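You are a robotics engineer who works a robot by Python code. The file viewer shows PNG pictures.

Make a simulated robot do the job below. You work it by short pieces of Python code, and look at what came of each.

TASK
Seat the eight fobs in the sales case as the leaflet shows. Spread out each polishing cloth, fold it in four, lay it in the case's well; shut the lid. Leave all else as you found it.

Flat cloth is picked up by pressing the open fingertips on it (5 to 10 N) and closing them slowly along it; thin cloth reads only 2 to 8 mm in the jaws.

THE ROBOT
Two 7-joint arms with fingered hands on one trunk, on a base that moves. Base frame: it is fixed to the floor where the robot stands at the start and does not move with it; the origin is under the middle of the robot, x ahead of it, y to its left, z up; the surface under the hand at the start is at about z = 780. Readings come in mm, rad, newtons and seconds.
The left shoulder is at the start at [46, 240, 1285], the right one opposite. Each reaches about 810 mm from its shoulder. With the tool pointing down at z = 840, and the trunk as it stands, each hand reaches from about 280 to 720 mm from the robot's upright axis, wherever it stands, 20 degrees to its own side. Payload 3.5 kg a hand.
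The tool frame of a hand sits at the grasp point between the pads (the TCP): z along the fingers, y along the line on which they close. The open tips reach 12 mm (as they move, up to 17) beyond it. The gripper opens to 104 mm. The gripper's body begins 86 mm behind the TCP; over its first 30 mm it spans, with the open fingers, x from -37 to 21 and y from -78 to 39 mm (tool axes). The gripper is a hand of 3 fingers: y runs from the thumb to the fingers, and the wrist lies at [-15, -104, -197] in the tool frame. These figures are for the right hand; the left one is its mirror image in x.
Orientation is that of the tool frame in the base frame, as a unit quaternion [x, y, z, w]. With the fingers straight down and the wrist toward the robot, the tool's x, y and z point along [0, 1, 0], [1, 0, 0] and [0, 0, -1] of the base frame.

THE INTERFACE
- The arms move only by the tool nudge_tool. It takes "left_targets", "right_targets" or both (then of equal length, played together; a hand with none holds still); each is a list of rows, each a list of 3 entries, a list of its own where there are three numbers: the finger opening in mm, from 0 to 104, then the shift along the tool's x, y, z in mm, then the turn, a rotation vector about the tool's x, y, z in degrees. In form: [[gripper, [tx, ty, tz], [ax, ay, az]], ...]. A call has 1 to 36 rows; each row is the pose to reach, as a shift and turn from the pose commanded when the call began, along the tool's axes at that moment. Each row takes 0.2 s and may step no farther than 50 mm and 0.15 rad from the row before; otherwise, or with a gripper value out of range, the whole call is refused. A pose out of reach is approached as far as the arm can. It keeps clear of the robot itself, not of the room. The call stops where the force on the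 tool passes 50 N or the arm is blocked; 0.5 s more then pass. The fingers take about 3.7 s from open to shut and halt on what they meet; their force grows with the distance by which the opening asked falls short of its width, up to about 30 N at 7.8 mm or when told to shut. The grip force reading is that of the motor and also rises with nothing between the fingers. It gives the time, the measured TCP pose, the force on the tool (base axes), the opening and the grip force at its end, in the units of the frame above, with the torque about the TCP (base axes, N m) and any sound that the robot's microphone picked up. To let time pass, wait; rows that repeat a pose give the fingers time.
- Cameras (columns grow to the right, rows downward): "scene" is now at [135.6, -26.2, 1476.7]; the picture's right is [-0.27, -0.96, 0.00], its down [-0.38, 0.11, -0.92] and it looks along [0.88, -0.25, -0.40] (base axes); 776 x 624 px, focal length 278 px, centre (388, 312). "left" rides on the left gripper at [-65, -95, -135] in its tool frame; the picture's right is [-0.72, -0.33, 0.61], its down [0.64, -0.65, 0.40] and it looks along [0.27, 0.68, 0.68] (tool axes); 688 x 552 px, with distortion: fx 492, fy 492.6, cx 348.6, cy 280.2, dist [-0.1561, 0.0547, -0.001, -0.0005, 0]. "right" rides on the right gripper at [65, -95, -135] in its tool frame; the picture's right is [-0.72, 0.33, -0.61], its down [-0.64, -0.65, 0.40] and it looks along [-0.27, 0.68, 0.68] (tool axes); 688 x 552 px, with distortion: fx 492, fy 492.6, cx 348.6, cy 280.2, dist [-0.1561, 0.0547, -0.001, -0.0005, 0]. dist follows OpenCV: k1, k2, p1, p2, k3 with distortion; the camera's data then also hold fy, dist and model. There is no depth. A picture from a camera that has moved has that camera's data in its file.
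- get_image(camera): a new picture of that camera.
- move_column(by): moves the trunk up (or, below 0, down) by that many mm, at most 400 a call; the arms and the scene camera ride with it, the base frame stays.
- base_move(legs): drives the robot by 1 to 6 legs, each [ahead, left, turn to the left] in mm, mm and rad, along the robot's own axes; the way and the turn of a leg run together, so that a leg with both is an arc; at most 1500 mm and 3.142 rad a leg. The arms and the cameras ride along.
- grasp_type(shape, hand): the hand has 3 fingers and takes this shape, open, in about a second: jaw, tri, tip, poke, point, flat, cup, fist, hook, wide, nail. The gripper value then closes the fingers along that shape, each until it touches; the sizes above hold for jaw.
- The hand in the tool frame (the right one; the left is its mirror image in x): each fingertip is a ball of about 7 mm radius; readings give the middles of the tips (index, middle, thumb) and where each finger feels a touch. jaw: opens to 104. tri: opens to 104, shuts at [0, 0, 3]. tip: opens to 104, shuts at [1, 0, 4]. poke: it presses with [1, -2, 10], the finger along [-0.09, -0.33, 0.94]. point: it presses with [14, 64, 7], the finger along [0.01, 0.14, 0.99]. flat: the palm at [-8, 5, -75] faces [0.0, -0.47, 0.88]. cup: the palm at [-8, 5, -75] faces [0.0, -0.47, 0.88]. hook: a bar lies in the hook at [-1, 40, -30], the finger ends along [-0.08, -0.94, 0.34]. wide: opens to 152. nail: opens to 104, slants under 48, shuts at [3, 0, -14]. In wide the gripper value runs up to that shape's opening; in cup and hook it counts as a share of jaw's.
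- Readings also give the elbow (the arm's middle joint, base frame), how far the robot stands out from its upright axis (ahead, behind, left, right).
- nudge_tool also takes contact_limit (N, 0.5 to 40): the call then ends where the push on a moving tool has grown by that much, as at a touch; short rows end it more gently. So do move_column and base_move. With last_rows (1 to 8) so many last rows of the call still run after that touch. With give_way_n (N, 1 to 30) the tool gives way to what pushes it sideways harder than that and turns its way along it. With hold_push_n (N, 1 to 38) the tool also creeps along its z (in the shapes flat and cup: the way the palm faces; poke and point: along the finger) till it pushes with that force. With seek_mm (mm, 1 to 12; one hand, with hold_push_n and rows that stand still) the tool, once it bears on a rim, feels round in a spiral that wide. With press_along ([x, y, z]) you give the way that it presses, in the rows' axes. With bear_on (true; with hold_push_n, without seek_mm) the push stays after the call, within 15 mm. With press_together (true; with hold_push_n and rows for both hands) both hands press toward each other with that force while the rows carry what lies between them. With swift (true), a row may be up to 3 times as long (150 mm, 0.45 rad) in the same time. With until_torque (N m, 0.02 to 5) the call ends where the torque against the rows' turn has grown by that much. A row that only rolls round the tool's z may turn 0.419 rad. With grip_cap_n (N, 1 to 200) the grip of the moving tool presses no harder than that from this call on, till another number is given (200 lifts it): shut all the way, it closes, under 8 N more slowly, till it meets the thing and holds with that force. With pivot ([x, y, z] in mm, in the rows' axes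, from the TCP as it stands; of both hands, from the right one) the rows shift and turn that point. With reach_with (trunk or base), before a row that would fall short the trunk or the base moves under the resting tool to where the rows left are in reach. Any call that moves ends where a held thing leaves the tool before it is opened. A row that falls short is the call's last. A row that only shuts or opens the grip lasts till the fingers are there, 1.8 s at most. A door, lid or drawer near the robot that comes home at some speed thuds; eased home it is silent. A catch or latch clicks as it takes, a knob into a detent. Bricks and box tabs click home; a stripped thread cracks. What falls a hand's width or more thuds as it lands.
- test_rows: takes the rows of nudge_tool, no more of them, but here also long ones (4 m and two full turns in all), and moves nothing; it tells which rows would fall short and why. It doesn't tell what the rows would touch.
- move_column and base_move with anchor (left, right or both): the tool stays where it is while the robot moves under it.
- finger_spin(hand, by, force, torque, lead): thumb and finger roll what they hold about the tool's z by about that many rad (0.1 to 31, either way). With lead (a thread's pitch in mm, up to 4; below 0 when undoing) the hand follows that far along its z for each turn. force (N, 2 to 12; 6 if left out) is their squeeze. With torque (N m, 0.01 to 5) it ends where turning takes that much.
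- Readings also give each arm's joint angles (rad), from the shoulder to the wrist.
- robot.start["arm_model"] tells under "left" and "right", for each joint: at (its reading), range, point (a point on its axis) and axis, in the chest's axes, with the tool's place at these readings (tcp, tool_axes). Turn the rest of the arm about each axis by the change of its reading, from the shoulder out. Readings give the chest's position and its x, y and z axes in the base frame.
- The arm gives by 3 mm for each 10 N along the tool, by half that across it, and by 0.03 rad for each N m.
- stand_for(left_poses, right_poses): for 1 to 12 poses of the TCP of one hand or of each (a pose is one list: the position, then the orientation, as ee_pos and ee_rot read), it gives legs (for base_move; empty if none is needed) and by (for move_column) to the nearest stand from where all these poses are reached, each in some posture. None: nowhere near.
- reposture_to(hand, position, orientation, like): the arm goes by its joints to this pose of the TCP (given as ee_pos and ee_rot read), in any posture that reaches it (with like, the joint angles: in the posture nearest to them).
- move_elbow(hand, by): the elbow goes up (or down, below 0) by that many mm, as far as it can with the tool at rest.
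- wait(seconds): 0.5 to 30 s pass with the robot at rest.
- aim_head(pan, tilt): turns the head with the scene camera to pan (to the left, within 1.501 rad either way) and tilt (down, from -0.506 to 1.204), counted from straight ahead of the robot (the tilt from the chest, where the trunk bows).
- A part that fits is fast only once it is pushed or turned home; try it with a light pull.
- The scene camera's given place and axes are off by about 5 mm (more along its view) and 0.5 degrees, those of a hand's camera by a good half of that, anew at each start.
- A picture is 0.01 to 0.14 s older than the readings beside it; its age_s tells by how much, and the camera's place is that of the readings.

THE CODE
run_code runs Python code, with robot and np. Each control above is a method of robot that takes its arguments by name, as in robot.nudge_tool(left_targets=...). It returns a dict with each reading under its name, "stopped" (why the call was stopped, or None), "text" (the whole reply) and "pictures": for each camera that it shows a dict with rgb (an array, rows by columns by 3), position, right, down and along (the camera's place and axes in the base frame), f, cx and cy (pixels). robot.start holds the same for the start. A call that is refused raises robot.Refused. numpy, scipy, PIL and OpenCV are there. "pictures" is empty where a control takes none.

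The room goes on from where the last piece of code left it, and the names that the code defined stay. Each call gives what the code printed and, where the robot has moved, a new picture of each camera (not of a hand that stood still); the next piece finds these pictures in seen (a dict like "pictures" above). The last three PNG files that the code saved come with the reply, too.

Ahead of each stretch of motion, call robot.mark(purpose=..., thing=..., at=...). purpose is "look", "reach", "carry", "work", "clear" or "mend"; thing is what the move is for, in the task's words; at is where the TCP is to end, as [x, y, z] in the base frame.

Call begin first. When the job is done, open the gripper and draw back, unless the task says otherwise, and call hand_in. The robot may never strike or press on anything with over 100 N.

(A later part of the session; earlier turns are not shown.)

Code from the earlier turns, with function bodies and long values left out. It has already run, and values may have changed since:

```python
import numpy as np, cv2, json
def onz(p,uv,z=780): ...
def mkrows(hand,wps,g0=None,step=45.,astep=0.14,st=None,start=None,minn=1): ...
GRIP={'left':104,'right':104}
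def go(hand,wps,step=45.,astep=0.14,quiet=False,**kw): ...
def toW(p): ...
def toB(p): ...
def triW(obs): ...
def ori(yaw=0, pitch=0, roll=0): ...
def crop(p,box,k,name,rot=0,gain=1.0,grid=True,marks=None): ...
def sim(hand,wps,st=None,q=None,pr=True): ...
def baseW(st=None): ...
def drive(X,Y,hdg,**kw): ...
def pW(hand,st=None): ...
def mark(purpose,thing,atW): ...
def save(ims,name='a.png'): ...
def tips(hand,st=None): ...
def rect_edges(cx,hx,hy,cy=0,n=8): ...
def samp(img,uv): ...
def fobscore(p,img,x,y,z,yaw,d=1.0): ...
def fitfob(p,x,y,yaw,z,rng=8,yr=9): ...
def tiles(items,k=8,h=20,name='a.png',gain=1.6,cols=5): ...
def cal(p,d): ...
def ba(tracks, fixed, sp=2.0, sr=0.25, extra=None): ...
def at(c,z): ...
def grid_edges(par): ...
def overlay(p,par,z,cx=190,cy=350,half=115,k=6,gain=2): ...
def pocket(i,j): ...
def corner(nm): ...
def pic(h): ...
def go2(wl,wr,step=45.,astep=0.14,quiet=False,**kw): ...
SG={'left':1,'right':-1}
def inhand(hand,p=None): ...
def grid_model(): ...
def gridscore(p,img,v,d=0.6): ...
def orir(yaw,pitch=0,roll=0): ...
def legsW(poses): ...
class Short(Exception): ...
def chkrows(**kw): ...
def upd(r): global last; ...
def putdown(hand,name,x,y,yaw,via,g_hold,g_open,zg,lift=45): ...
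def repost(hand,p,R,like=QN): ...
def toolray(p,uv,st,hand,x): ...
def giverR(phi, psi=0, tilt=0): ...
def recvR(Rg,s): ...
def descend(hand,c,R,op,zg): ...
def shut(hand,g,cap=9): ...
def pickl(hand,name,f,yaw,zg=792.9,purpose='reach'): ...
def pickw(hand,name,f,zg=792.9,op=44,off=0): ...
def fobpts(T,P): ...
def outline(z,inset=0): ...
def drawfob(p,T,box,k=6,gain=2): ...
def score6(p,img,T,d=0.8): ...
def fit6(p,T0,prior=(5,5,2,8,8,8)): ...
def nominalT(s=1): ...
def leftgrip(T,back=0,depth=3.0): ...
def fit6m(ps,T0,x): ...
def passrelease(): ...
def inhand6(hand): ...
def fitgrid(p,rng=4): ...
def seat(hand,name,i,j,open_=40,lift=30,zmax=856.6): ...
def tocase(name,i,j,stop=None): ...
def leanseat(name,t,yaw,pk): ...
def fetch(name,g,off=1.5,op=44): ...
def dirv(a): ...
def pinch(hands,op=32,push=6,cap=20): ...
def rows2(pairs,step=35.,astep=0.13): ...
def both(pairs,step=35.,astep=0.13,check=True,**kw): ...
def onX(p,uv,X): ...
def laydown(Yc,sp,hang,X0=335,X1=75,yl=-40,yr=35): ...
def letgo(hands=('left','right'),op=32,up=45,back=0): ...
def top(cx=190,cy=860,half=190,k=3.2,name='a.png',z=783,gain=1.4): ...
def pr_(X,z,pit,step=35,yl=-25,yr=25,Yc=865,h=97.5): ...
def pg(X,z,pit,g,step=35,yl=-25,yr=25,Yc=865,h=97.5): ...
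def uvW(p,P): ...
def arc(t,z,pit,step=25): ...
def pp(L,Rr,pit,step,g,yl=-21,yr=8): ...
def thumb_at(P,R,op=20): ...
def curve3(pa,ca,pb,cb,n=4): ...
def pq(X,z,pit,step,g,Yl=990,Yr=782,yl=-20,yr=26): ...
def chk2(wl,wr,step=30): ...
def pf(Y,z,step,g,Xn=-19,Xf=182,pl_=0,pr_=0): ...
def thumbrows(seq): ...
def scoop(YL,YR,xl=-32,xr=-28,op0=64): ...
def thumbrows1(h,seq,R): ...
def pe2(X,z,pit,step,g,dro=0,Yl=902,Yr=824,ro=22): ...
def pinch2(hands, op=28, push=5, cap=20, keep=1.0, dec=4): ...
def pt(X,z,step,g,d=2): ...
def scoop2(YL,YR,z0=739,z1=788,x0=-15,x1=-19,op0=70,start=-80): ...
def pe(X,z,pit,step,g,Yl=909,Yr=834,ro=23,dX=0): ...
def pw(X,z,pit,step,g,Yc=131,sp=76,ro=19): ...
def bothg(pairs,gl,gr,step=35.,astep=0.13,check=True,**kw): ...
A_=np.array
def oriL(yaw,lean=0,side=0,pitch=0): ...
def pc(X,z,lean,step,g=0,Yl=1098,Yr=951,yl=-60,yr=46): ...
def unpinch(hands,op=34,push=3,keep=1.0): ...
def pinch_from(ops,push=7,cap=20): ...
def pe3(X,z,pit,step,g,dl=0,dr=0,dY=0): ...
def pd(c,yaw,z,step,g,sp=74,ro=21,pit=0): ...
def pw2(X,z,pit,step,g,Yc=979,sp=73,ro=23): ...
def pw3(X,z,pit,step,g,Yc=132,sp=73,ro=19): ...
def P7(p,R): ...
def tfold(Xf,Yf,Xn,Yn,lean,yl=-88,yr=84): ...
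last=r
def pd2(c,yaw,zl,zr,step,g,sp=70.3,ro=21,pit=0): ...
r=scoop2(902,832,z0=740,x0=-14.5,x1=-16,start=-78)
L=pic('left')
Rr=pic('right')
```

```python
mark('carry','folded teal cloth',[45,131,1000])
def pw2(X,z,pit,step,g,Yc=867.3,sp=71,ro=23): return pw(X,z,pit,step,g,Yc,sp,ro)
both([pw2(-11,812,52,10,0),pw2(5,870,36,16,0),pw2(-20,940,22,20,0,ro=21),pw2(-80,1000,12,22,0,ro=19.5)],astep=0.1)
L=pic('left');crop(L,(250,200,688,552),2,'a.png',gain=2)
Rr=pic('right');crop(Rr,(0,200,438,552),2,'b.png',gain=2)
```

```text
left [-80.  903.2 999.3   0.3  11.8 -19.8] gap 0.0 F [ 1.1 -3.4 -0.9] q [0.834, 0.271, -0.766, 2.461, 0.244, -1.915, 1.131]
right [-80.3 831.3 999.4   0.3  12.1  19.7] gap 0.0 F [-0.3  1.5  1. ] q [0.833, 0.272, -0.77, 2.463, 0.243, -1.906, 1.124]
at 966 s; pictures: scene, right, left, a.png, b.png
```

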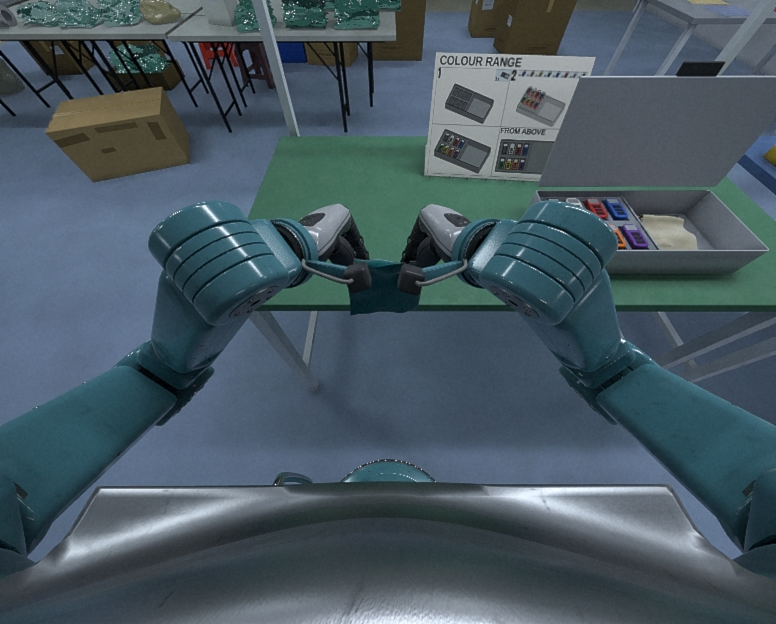

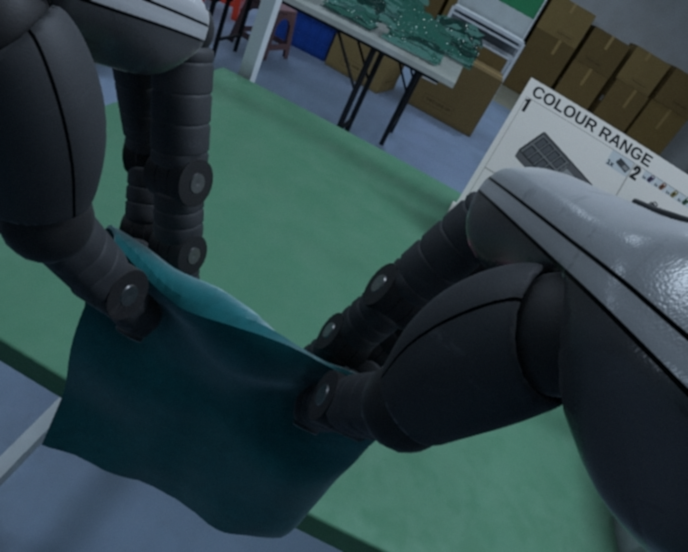

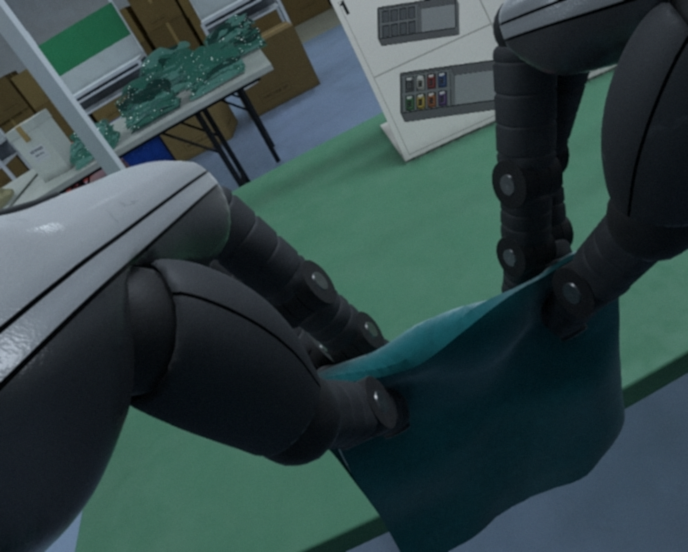

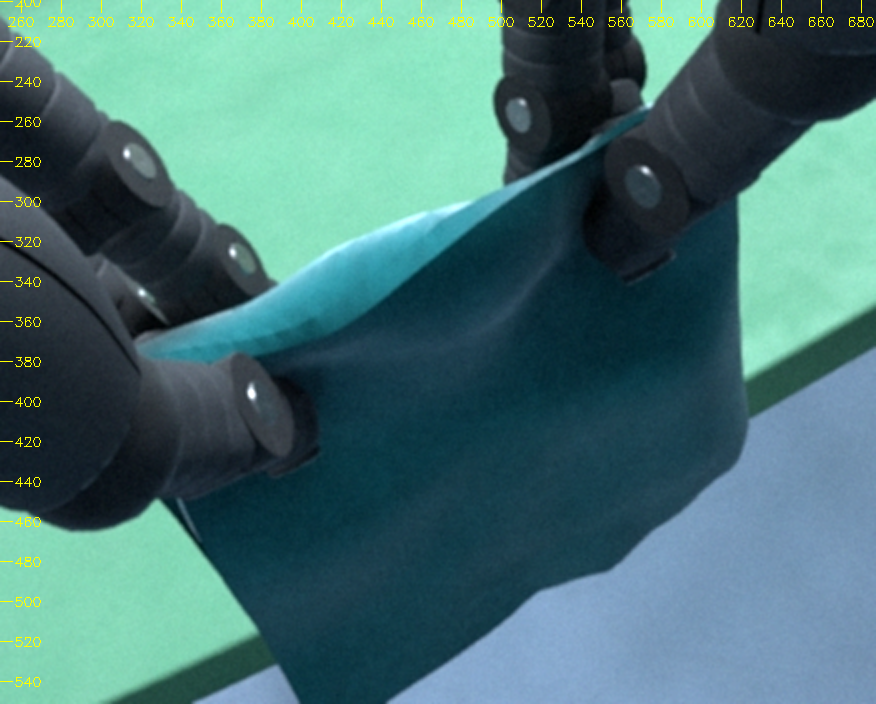

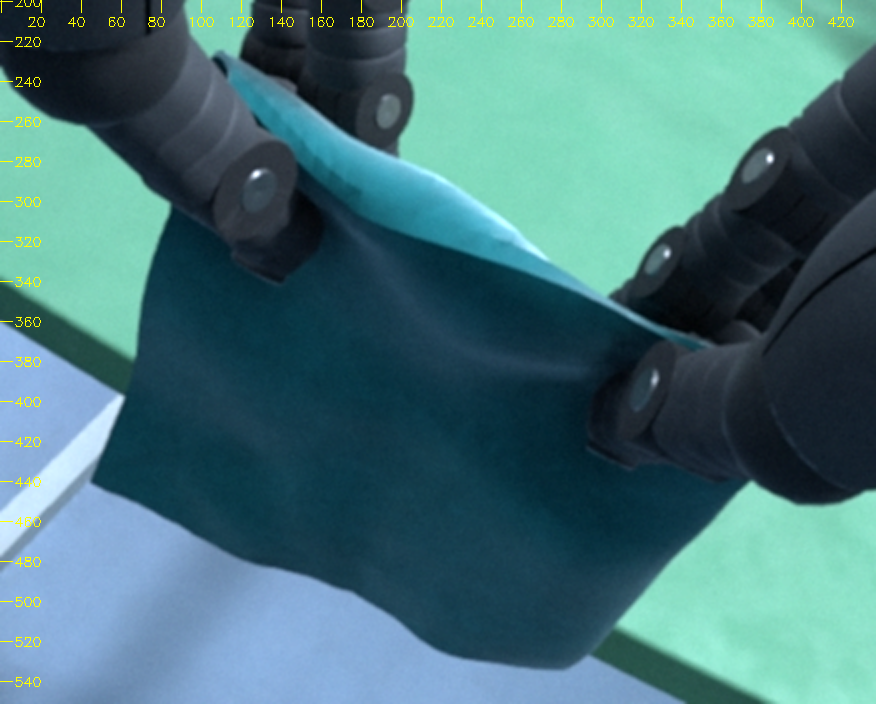

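```python
upd(robot.base_move(legs=legsW([(-470,520,0),(-388,133,0)])));print(baseW(),pW('left'),pW('right'))
S=pic('scene');crop(S,(330,215,470,335),6,'a.png',gain=1.3)
```

```text
[-392.2  134.8   -0.1] [ 43.4 168.7 999.9  -0.1  11.8 -19.7] [  42.4   96.7 1000.     0.    12.1   19.7]
at 973 s; pictures: scene, right, left, a.png
```

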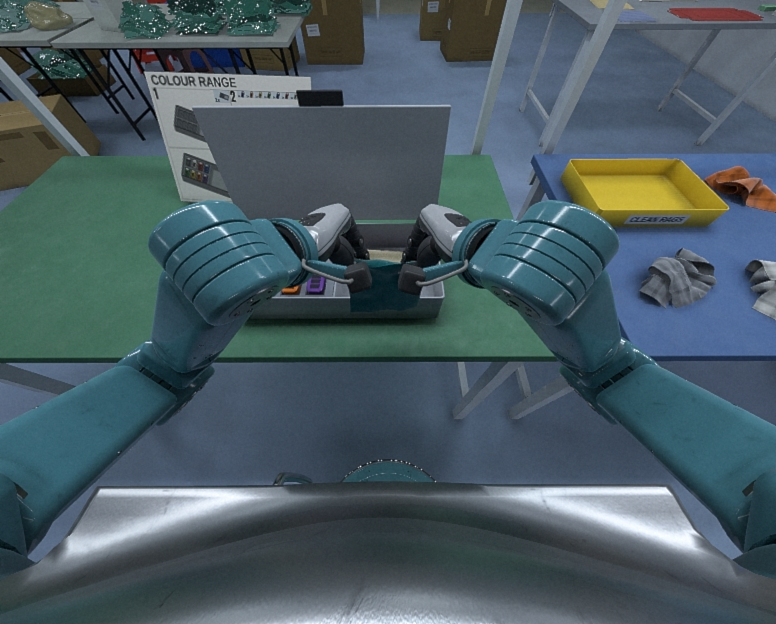

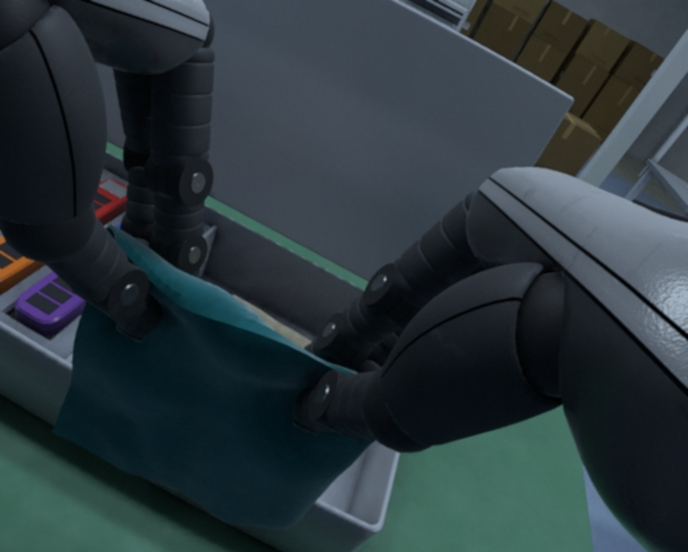

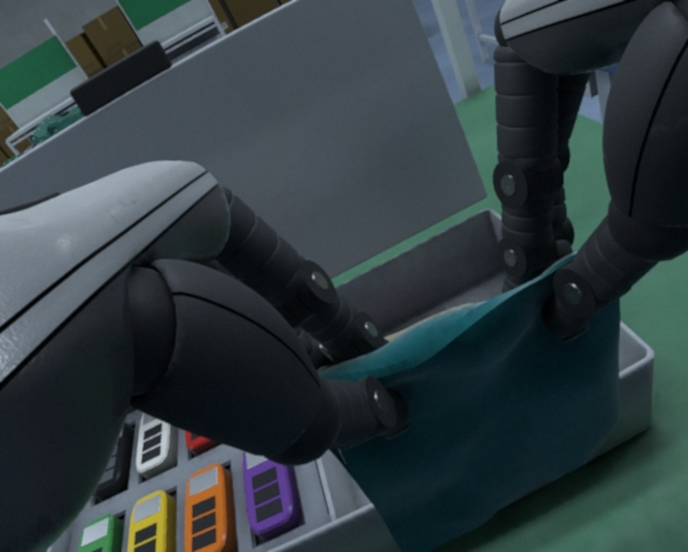

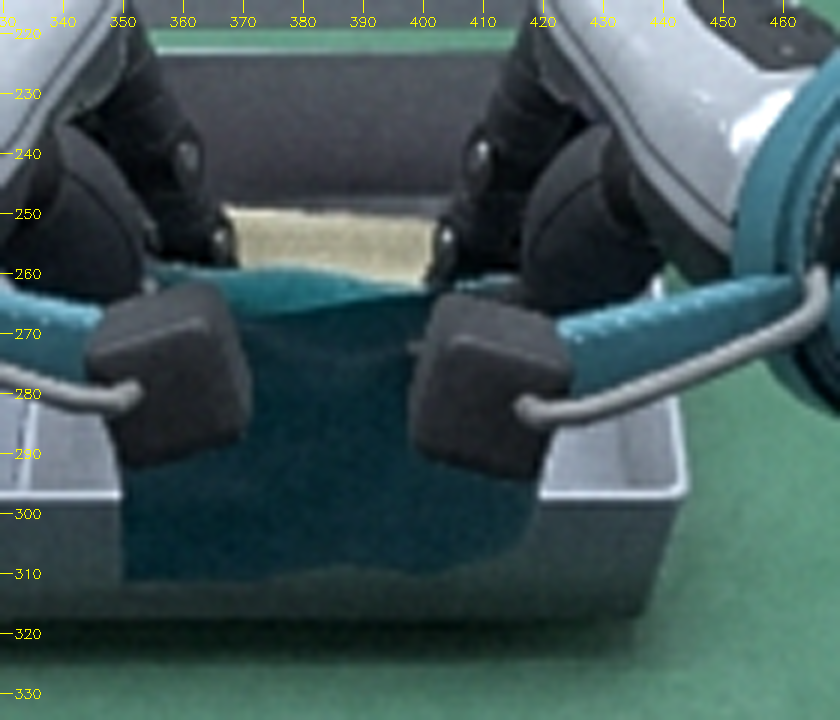

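```python
print(toW(onz(S,[(444,297),(333,297)],861)))
mark('carry','folded teal cloth',[232,132,835])
def pw3(X,z,pit,step,g,Yc=131,sp=71.5,ro=19.5): return pw(X,z,pit,step,g,Yc,sp,ro)
both([pw3(44,942,12,20,0),pw3(58,910,12,14,0),pw3(112,900,10,16,0),pw3(157,882,6,14,0),pw3(188,860,2,12,0),pw3(210,843,-2,10,0),pw3(232,835,-6,10,0)],astep=0.1)
S=pic('scene');crop(S,(325,210,465,330),6,'a.png',gain=1.5)
```

```text
[[ 80.5  18.6 861. ]
 [ 82.  237.7 861. ]]
left [231.6 166.1 834.6   0.1  -6.  -19.7] gap 0.0 F [ 0.6 -2.1 -0.6] q [0.972, 0.173, -0.742, 1.318, 0.515, -1.232, 0.819]
right [232.1  95.  834.8   0.1  -6.   19.5] gap 0.0 F [0.2 0.6 1.2] q [0.977, 0.173, -0.74, 1.311, 0.527, -1.229, 0.798]
at 979 s; pictures: scene, right, left, a.png
```

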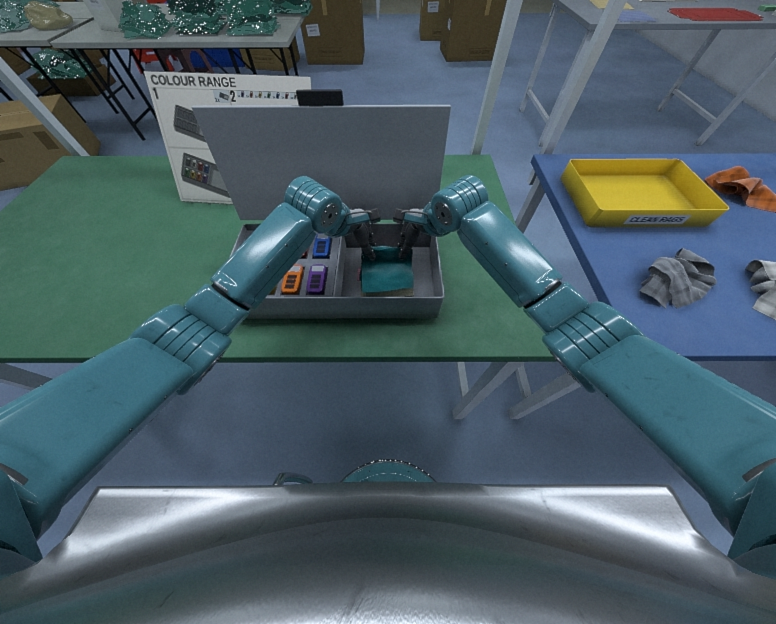

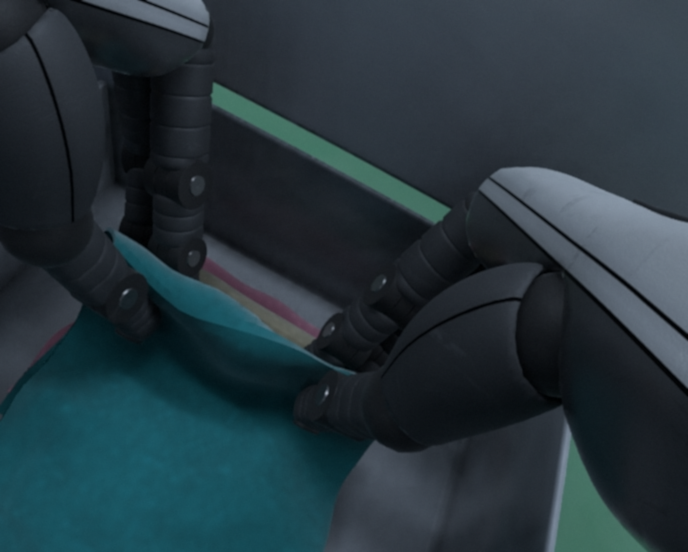

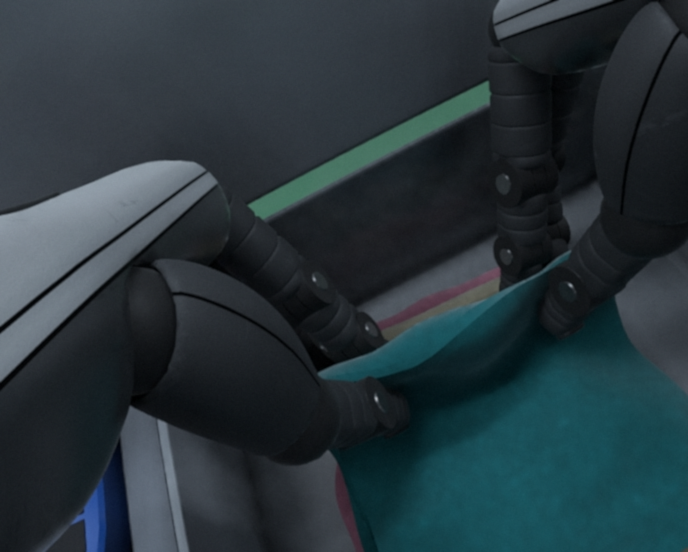

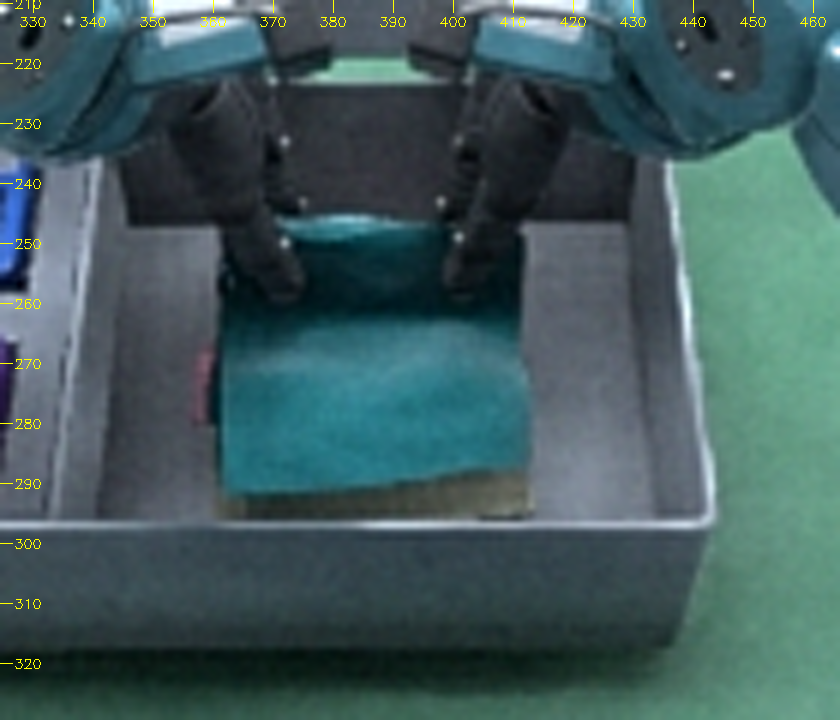

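```python
mark('clear','folded teal cloth',[190,132,950])
both([pw3(232,833,-6,10,18),pw3(234,832,-6,10,18),pw3(246,831,4,8,18),pw3(254,836,14,8,18),pw3(250,865,16,12,20),pw3(170,955,8,25,24)],astep=0.1)
S=pic('scene');crop(S,(325,210,465,330),6,'a.png',gain=1.5)
L=pic('left');Rr=pic('right')
```

```text
left [169.9 167.5 954.6  -0.1   8.2 -19.5] gap 23.4 F [ 1.6 -0.3 -0.3] q [0.92, 0.284, -0.721, 1.939, 0.363, -1.515, 0.993]
right [169.8  94.7 955.1  -0.3   8.1  19.6] gap 24.1 F [ 0.1 -0.9  1. ] q [0.916, 0.286, -0.714, 1.939, 0.37, -1.511, 0.986]
at 982 s; pictures: scene, right, left, a.png
```

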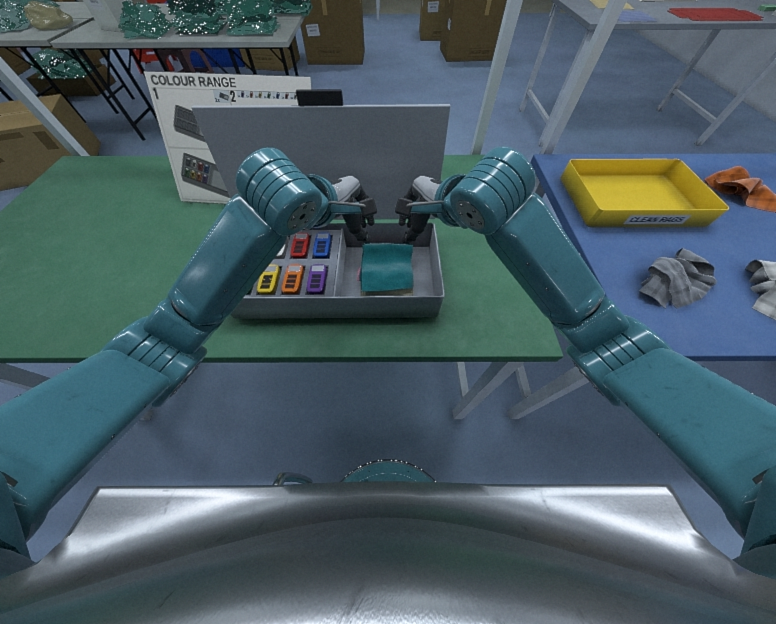

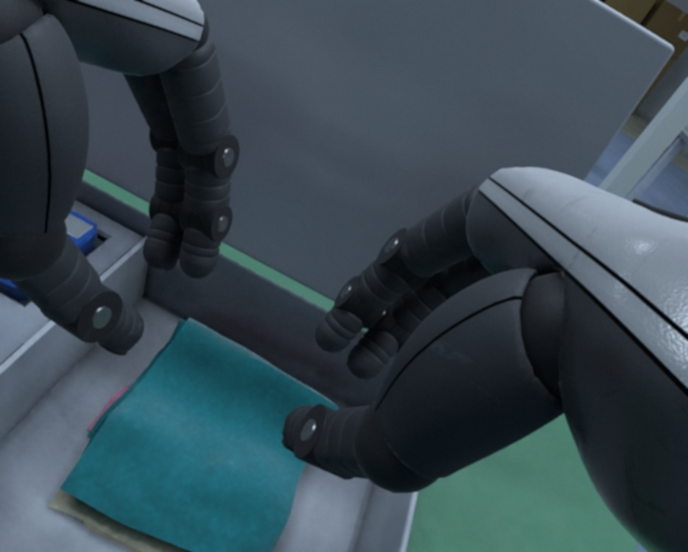

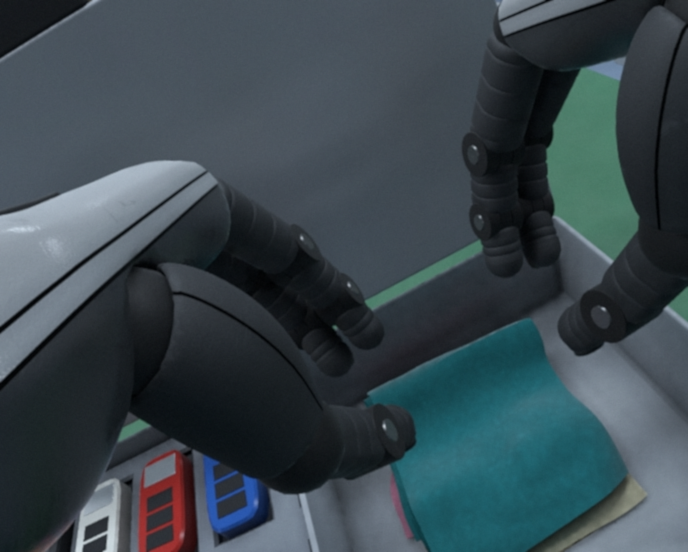

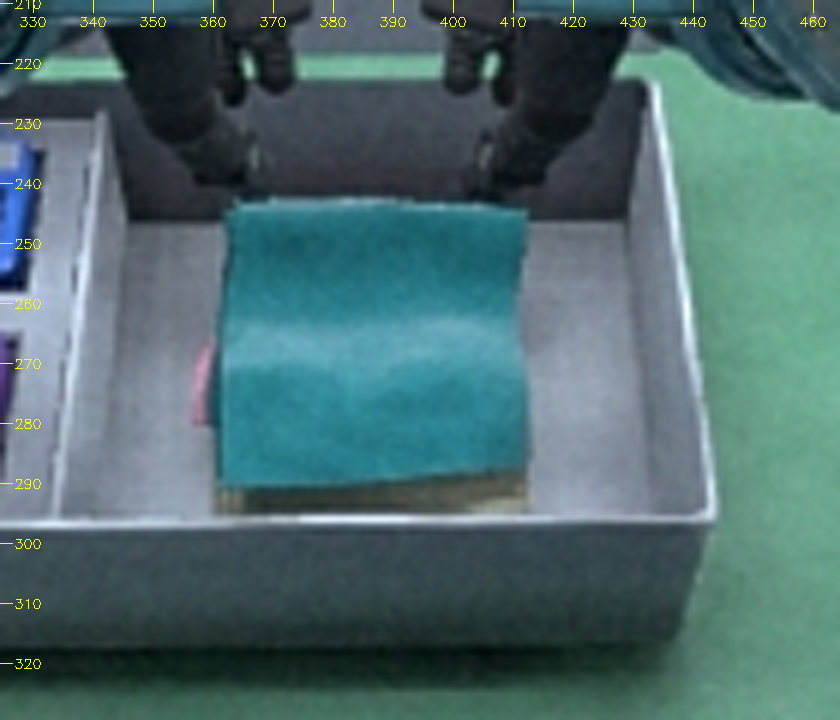

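```python
print('teal far corners',triW([(Rr,(187,319)),(L,(364,397))]),triW([(L,(530,319)),(S,(412,244.5))]))
print('lid top right',triW([(Rr,(673,46)),(S,(450,105))]))
crop(S,(280,80,360,120),11,'a.png',gain=1.6)
crop(S,(420,195,470,240),14,'b.png',gain=1.6)
crop(L,(340,170,640,330),3,'c.png',gain=1.8)
```

```text
teal far corners (array([282.9, 192.2, 803.7]), [0.5, 0.5]) (array([246.6,  71.8, 840.2]), [1.1, 1.1])
lid top right (array([ 328. ,   18.5, 1091.6]), [0.2, 0.2])
at 982 s; pictures: a.png, b.png, c.png
```

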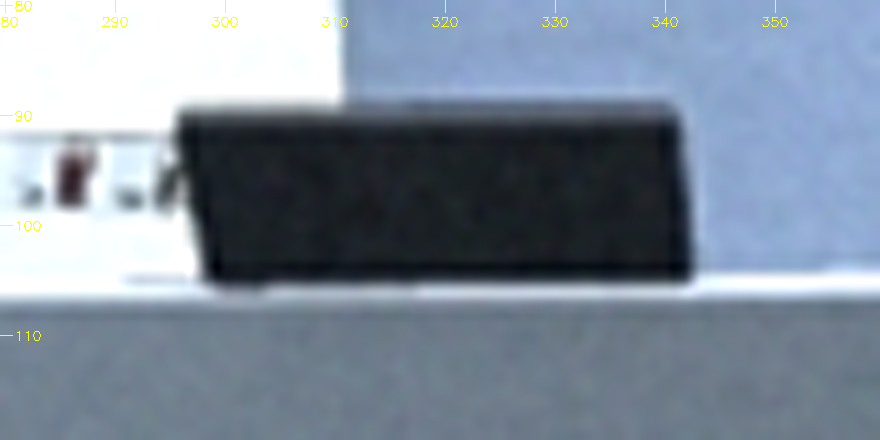

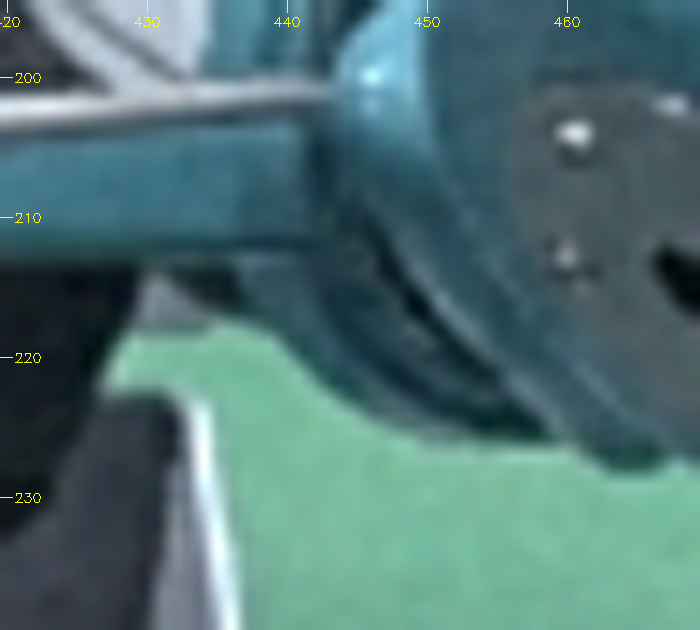

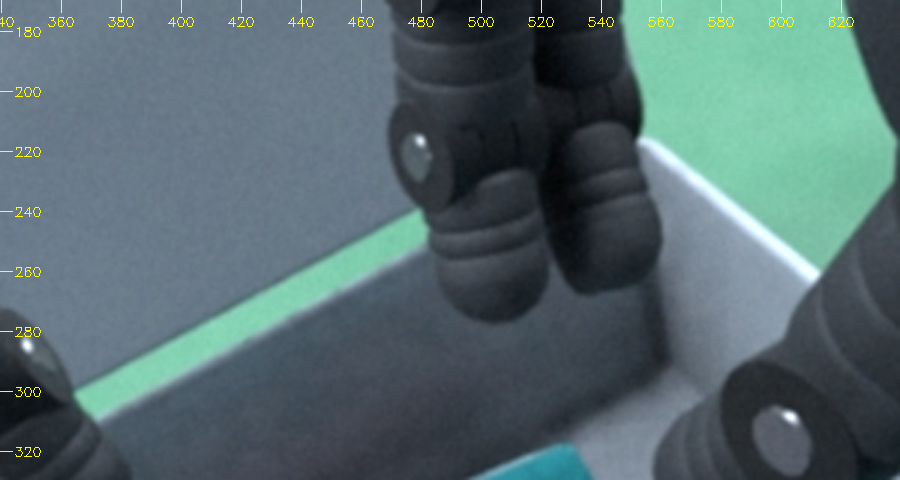

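```python
mark('reach','tab of the lid',[335,246,1102])
prs=[(A_([205,215,1050.]),ori(0,16,-15),A_([90,10,965.]),ori(8,12,14),35,40),(A_([290,246,1160.]),ori(0,25,-10),A_([20,-70,965.]),ori(15,16,10),35,44)]
r=rows2(prs+[(A_([340,246,1135.]),ori(0,25,-10),A_([20,-70,965.]),ori(15,16,10),35,44),(A_([345,246,1100.]),ori(0,25,-10),A_([20,-70,965.]),ori(15,16,10),35,44)]);print(chkrows(left_targets=r['left'],right_targets=r['right']))
both(prs)
L=pic('left');S=pic('scene');Rr=pic('right')
```

```text
['right hand would fall short: row 7, 8, 9, 10, 11, 12, 13 (row 7: joint 4 at its end (1 is at the shoulder); short by 4.0 mm and 0.0 rad; the last pose is in reach with the trunk moved by 50.0 mm; with reach_with the robot looks for a place from which the rows are in reach)']
Traceback (most recent call last):
  File "code253", line 4, in <module>
    both(prs)
    ~~~~^^^^^
  File "code89", line 18, in both
    if c!=['every row is in reach']: raise Short(str(c))
                                     ^^^^^^^^^^^^^^^^^^^
Short: ['right hand would fall short: row 7, 8, 9 (row 7: joint 4 at its end (1 is at the shoulder); short by 4.0 mm and 0.0 rad; the last pose is in reach with the trunk moved by 50.0 mm; with reach_with the robot looks for a place from which the rows are in reach)']
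at 982 s; pictures: scene
```

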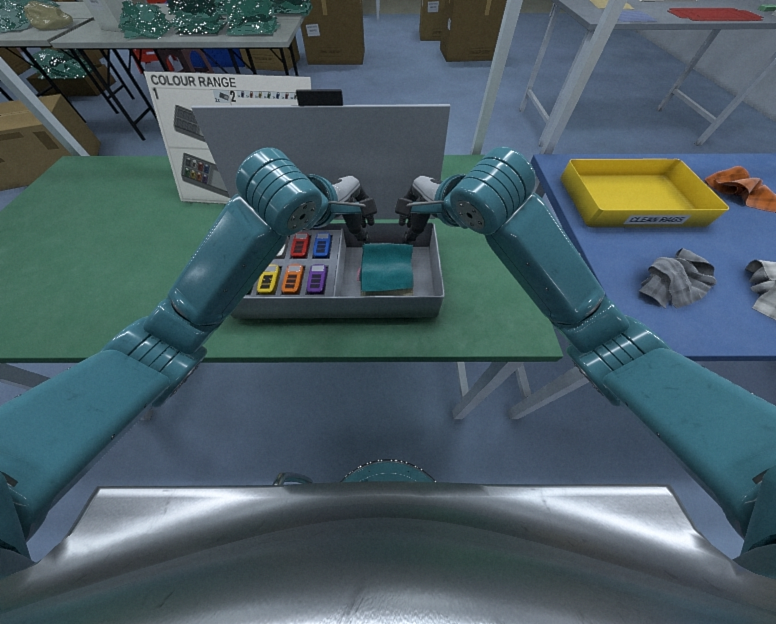

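```python
RP=A_([75,-85,935.]);RR=ori(22,12,8)
prs=[(A_([205,215,1050.]),ori(0,16,-15),A_([120,5,950.]),ori(10,10,14),35,40),(A_([290,246,1160.]),ori(0,25,-10),RP,RR,35,44)]
r=rows2(prs+[(A_([340,246,1135.]),ori(0,25,-10),RP,RR,35,44),(A_([345,246,1100.]),ori(0,25,-10),RP,RR,35,44)]);print(chkrows(left_targets=r['left'],right_targets=r['right']))
both(prs)
L=pic('left');S=pic('scene');Rr=pic('right')
```

```text
['every row is in reach']
left [ 290.6  245.3 1160.3    0.1   24.7   -9.9] gap 42.3 F [ 0.6 -0.9 -0.8] q [1.426, 0.283, -0.618, 1.569, 0.443, -1.48, 0.691]
right [ 76.  -84.6 936.   22.1  11.9   7.9] gap 43.4 F [-0.4 -0.6  0.6] q [0.496, 1.018, -0.351, 2.307, 0.922, -1.112, 0.513]
at 985 s; pictures: scene, right, left
```

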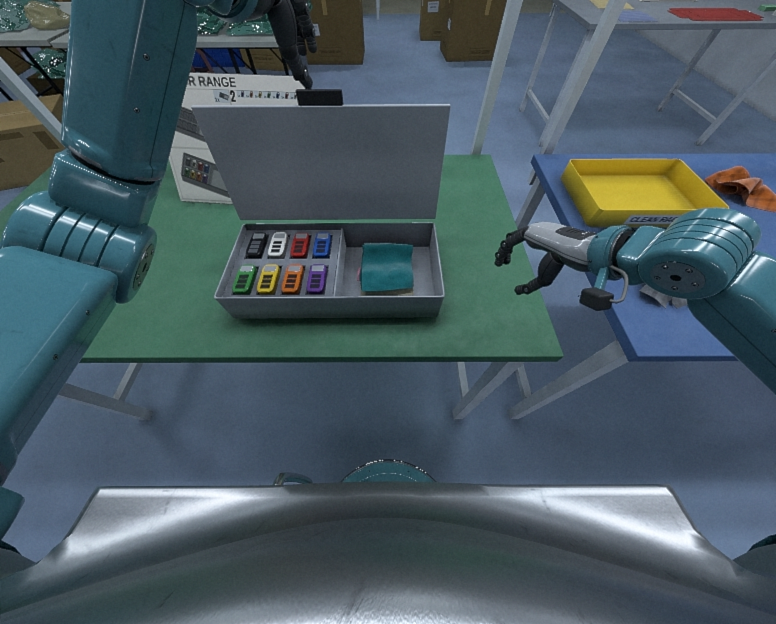

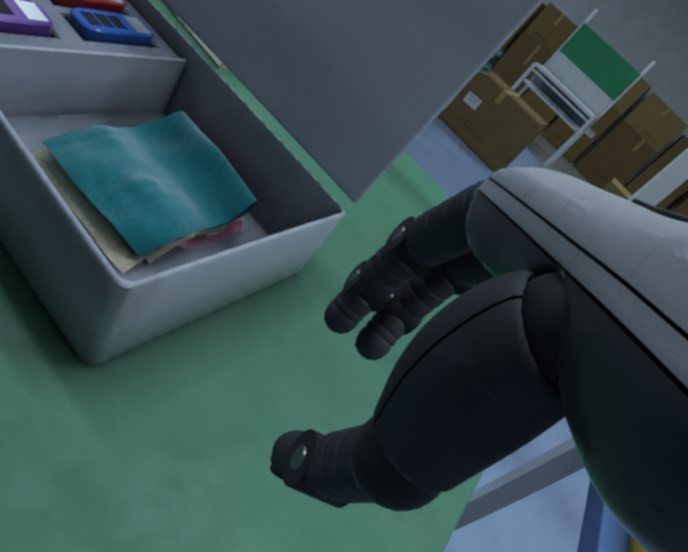

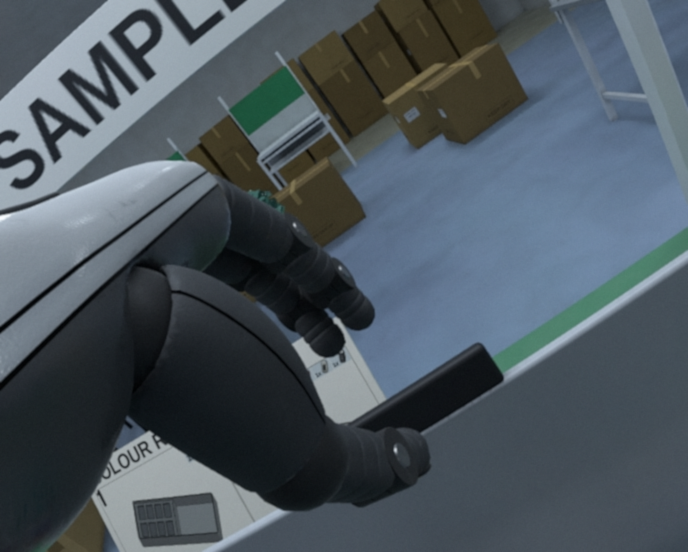

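```python
crop(L,(440,320,540,410),9,'a.png',gain=2.0)
crop(Rr,(20,80,380,310),3,'b.png',gain=1.8)
crop(S,(205,205,455,325),4,'c.png',gain=1.4)
print('lid bottom right',triW([(Rr,(354,201)),(S,(435,218))]))
print('rear rim',triW([(Rr,(343,213)),(S,(434.5,223))]),'front rim',triW([(Rr,(124,287)),(S,(443.5,297))]))
print('tab top',triW([(L,(482,347)),(S,(341,90.5))]),'tab base',triW([(L,(504,379)),(S,(342.5,105.3))]))
print('teal',triW([(Rr,(183,111)),(S,(363,243.5))]),triW([(Rr,(256,200)),(S,(412,244.5))]),triW([(Rr,(43,142)),(S,(361,290))]),triW([(Rr,(138,256)),(S,(412,287.5))]))
```

```text
lid bottom right (array([298.1,  17. , 875.1]), [0.1, 0.1])
rear rim (array([295.8,  16.7, 861.6]), [0.5, 0.5]) front rim (array([ 83.7,  18.6, 857.9]), [0.8, 0.8])
tab top (array([ 336.3,  206.8, 1110. ]), [0.5, 0.5]) tab base (array([ 333. ,  206.7, 1089.6]), [0.6, 0.6])
teal (array([266.4, 188.3, 826.6]), [0.6, 0.6]) (array([255.7,  70.2, 831.7]), [0.3, 0.3]) (array([142.5, 189.8, 801.1]), [1.1, 1.1]) (array([154. ,  72.9, 795.2]), [0.5, 0.5])
at 985 s; pictures: a.png, b.png, c.png
```

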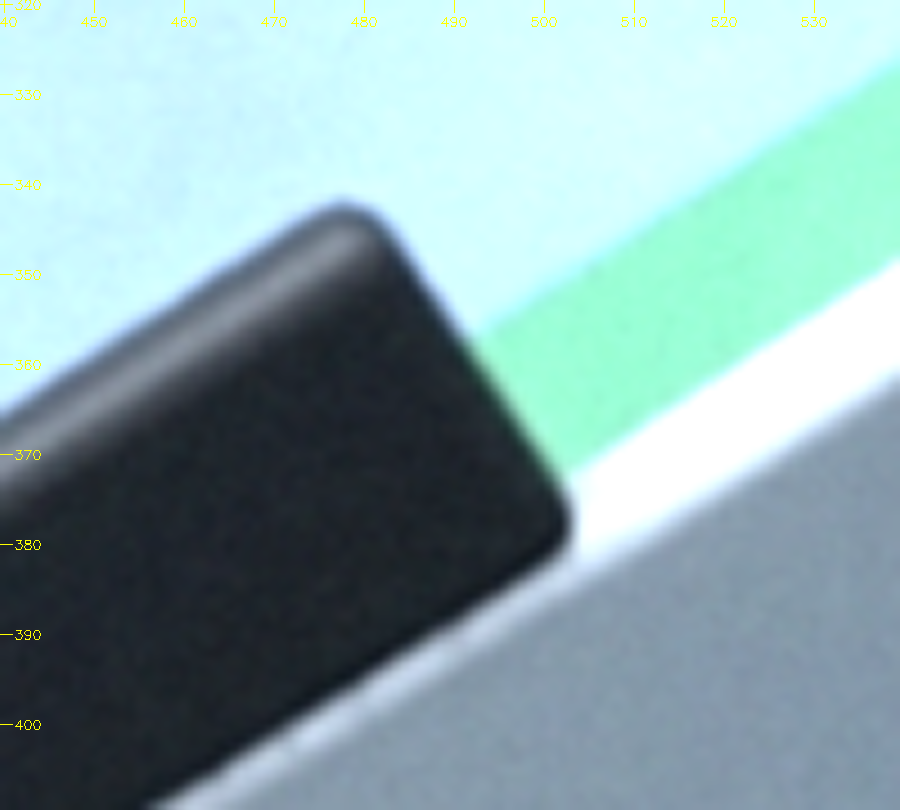

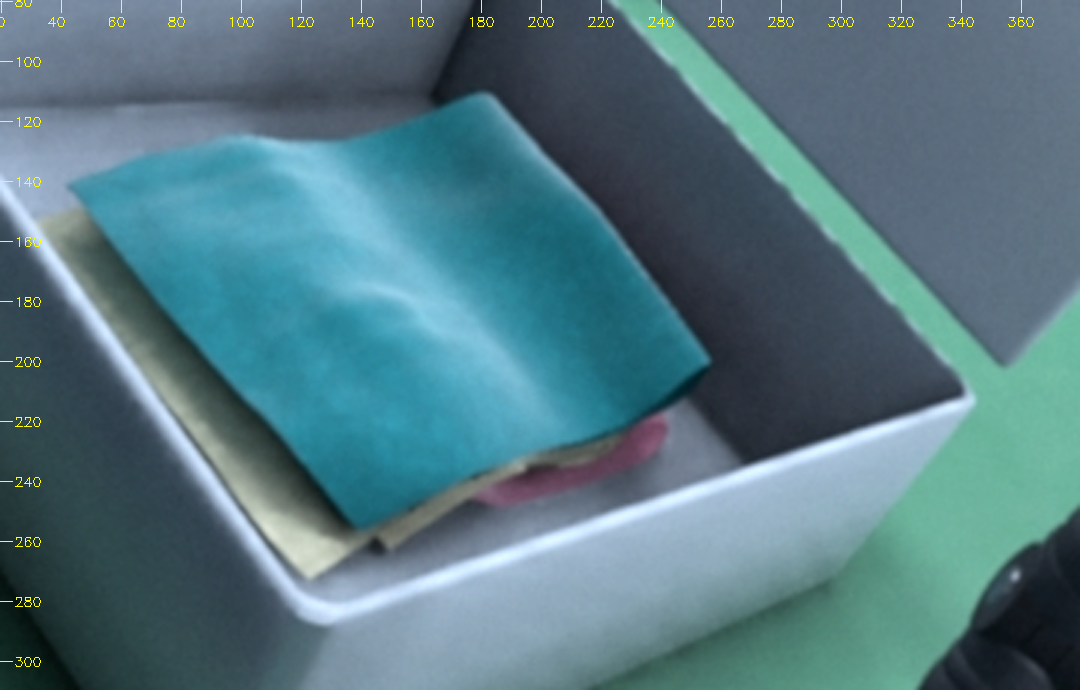

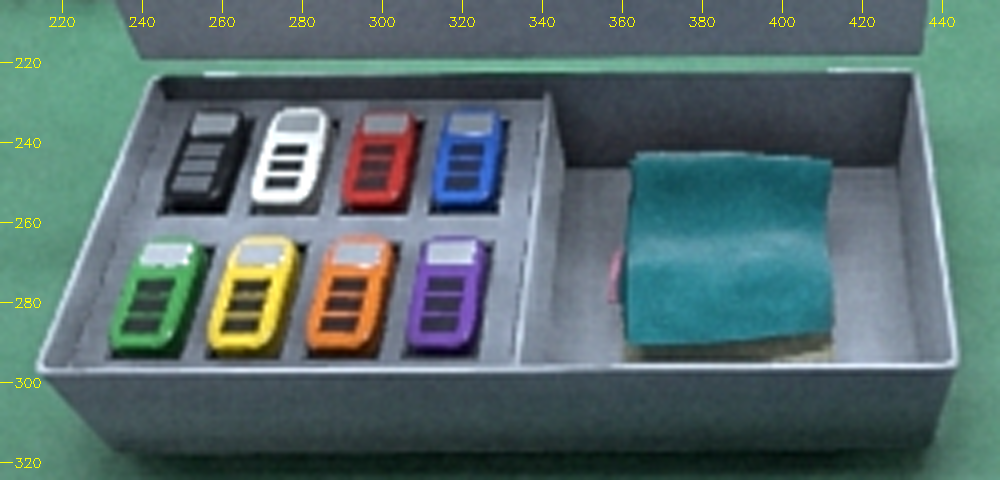

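```python
H=A_([303.,868.])
def lidpose(a,relp,rad=237.,ro=-8,Y=249):
    # a: angle of the hinge->tab line from upright, toward the robot (open = -8.5, shut = 90.5); the tips' middle sits on that line
    R=ori(0,a+relp,ro);c=A_([H[0]-rad*np.sin(np.radians(a)),Y,H[1]+rad*np.cos(np.radians(a))])
    return toB(c)-R.apply([0,0,3.5]),R
for r0,r1 in ((14,-22),(18,-25),(22,-28)):
    w=[(*lidpose(-8.5,r0+4,275),40,25),(*lidpose(-8.5,r0,236),40,12)]
    for a in np.linspace(-8.5,90,12)[1:]:
        u=(a+8.5)/98.5;w.append((*lidpose(a,r0+(r1-r0)*u,ro=-8-8*u),12,45))
    rows=mkrows('left',w);print(r0,r1,len(rows),chkrows(left_targets=rows))
sim('left',w);
```

```text
14 -22 18 ['every row is in reach']
18 -25 18 ['every row is in reach']
22 -28 18 ['every row is in reach']
  tcp [ 343.  249. 1143.] q [1.56, 0.18, -0.64, 1.14, 0.5, -1.37, 0.56] E [ -11.  410. 1134.] W [ 185.  292. 1296.] err 0 0.00
  tcp [ 337.  249. 1105.] q [1.5, 0.19, -0.65, 1.15, 0.51, -1.39, 0.56] E [ -13.  411. 1117.] W [ 190.  292. 1268.] err 0 0.00
  tcp [ 300.  250. 1108.] q [1.39, 0.27, -0.64, 1.47, 0.47, -1.47, 0.67] E [ -24.  438. 1086.] W [ 141.  294. 1260.] err 0 0.00
  tcp [ 263.  250. 1105.] q [1.28, 0.35, -0.64, 1.74, 0.43, -1.51, 0.75] E [ -39.  460. 1058.] W [  93.  297. 1243.] err 0 0.00
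  tcp [ 227.  250. 1096.] q [1.17, 0.41, -0.64, 1.97, 0.36, -1.53, 0.83] E [ -57.  479. 1032.] W [  47.  299. 1220.] err 0 0.00
  tcp [ 192.  250. 1082.] q [1.05, 0.47, -0.65, 2.16, 0.27, -1.52, 0.9] E [ -80.  496. 1007.] W [   4.  302. 1191.] err 0 0.00
  tcp [ 161.  250. 1062.] q [0.92, 0.53, -0.68, 2.32, 0.14, -1.48, 0.96] E [-109.  511.  983.] W [ -35.  304. 1156.] err 0 0.00
  tcp [ 133.  250. 1038.] q [0.76, 0.59, -0.72, 2.44, -0.05, -1.39, 1.02] E [-145.  527.  960.] W [ -69.  307. 1116.] err 0 0.00
  tcp [ 108.  250. 1009.] q [0.59, 0.65, -0.78, 2.49, -0.28, -1.26, 1.1] E [-187.  541.  942.] W [ -98.  309. 1071.] err 1 0.00
  tcp [ 89. 250. 977.] q [0.4, 0.69, -0.82, 2.48, -0.56, -1.09, 1.22] E [-233.  551.  929.] W [-121.  312. 1023.] err 0 0.00
  tcp [ 75. 250. 943.] q [0.23, 0.7, -0.83, 2.4, -0.86, -0.92, 1.4] E [-274.  553.  921.] W [-138.  314.  971.] err 0 0.00
  tcp [ 66. 250. 907.] q [0.1, 0.68, -0.82, 2.26, -1.2, -0.79, 1.65] E [-306.  547.  914.] W [-147.  316.  918.] err 0 0.00
  tcp [ 63. 250. 870.] q [0.04, 0.64, -0.82, 2.08, -1.57, -0.75, 1.98] E [-320.  537.  908.] W [-150.  319.  864.] err 0 0.00
at 985 s; pictures: scene
```

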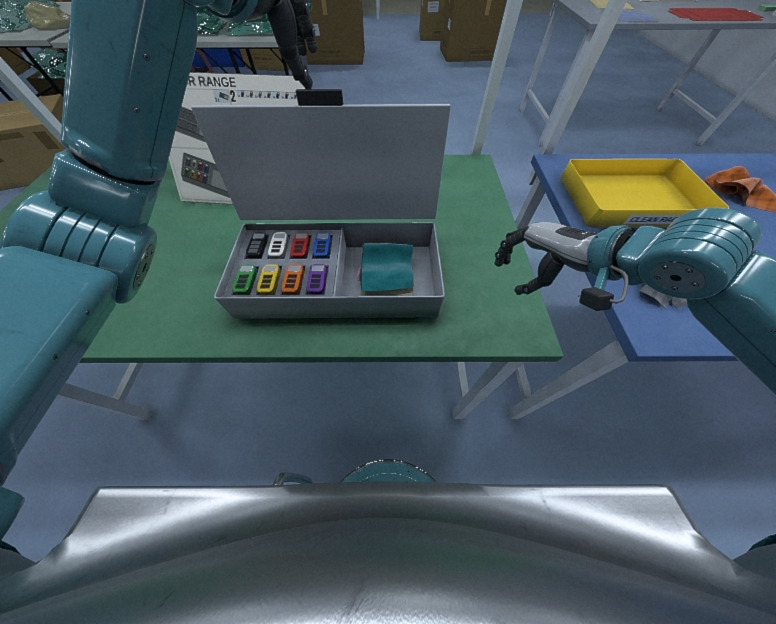

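```python
w=[(*lidpose(-8.5,19,275),34,25),(*lidpose(-8.5,14,250),30,10),(*lidpose(-8.5,14,235),26,6)]
go('left',w,quiet=True);print(pW('left'),last['left_wrist_force'],last['left_finger_gap'])
L=pic('left');crop(L,(280,260,560,480),3,'a.png',gain=2.0)
S=pic('scene');crop(S,(280,60,360,130),10,'b.png',gain=1.8)
```

```text
[ 337.8  248.9 1103.2   -0.1    5.5   -8.1] [-1.2, 0.2, 0.1] 25.9
at 987 s; pictures: scene, left, a.png, b.png
```

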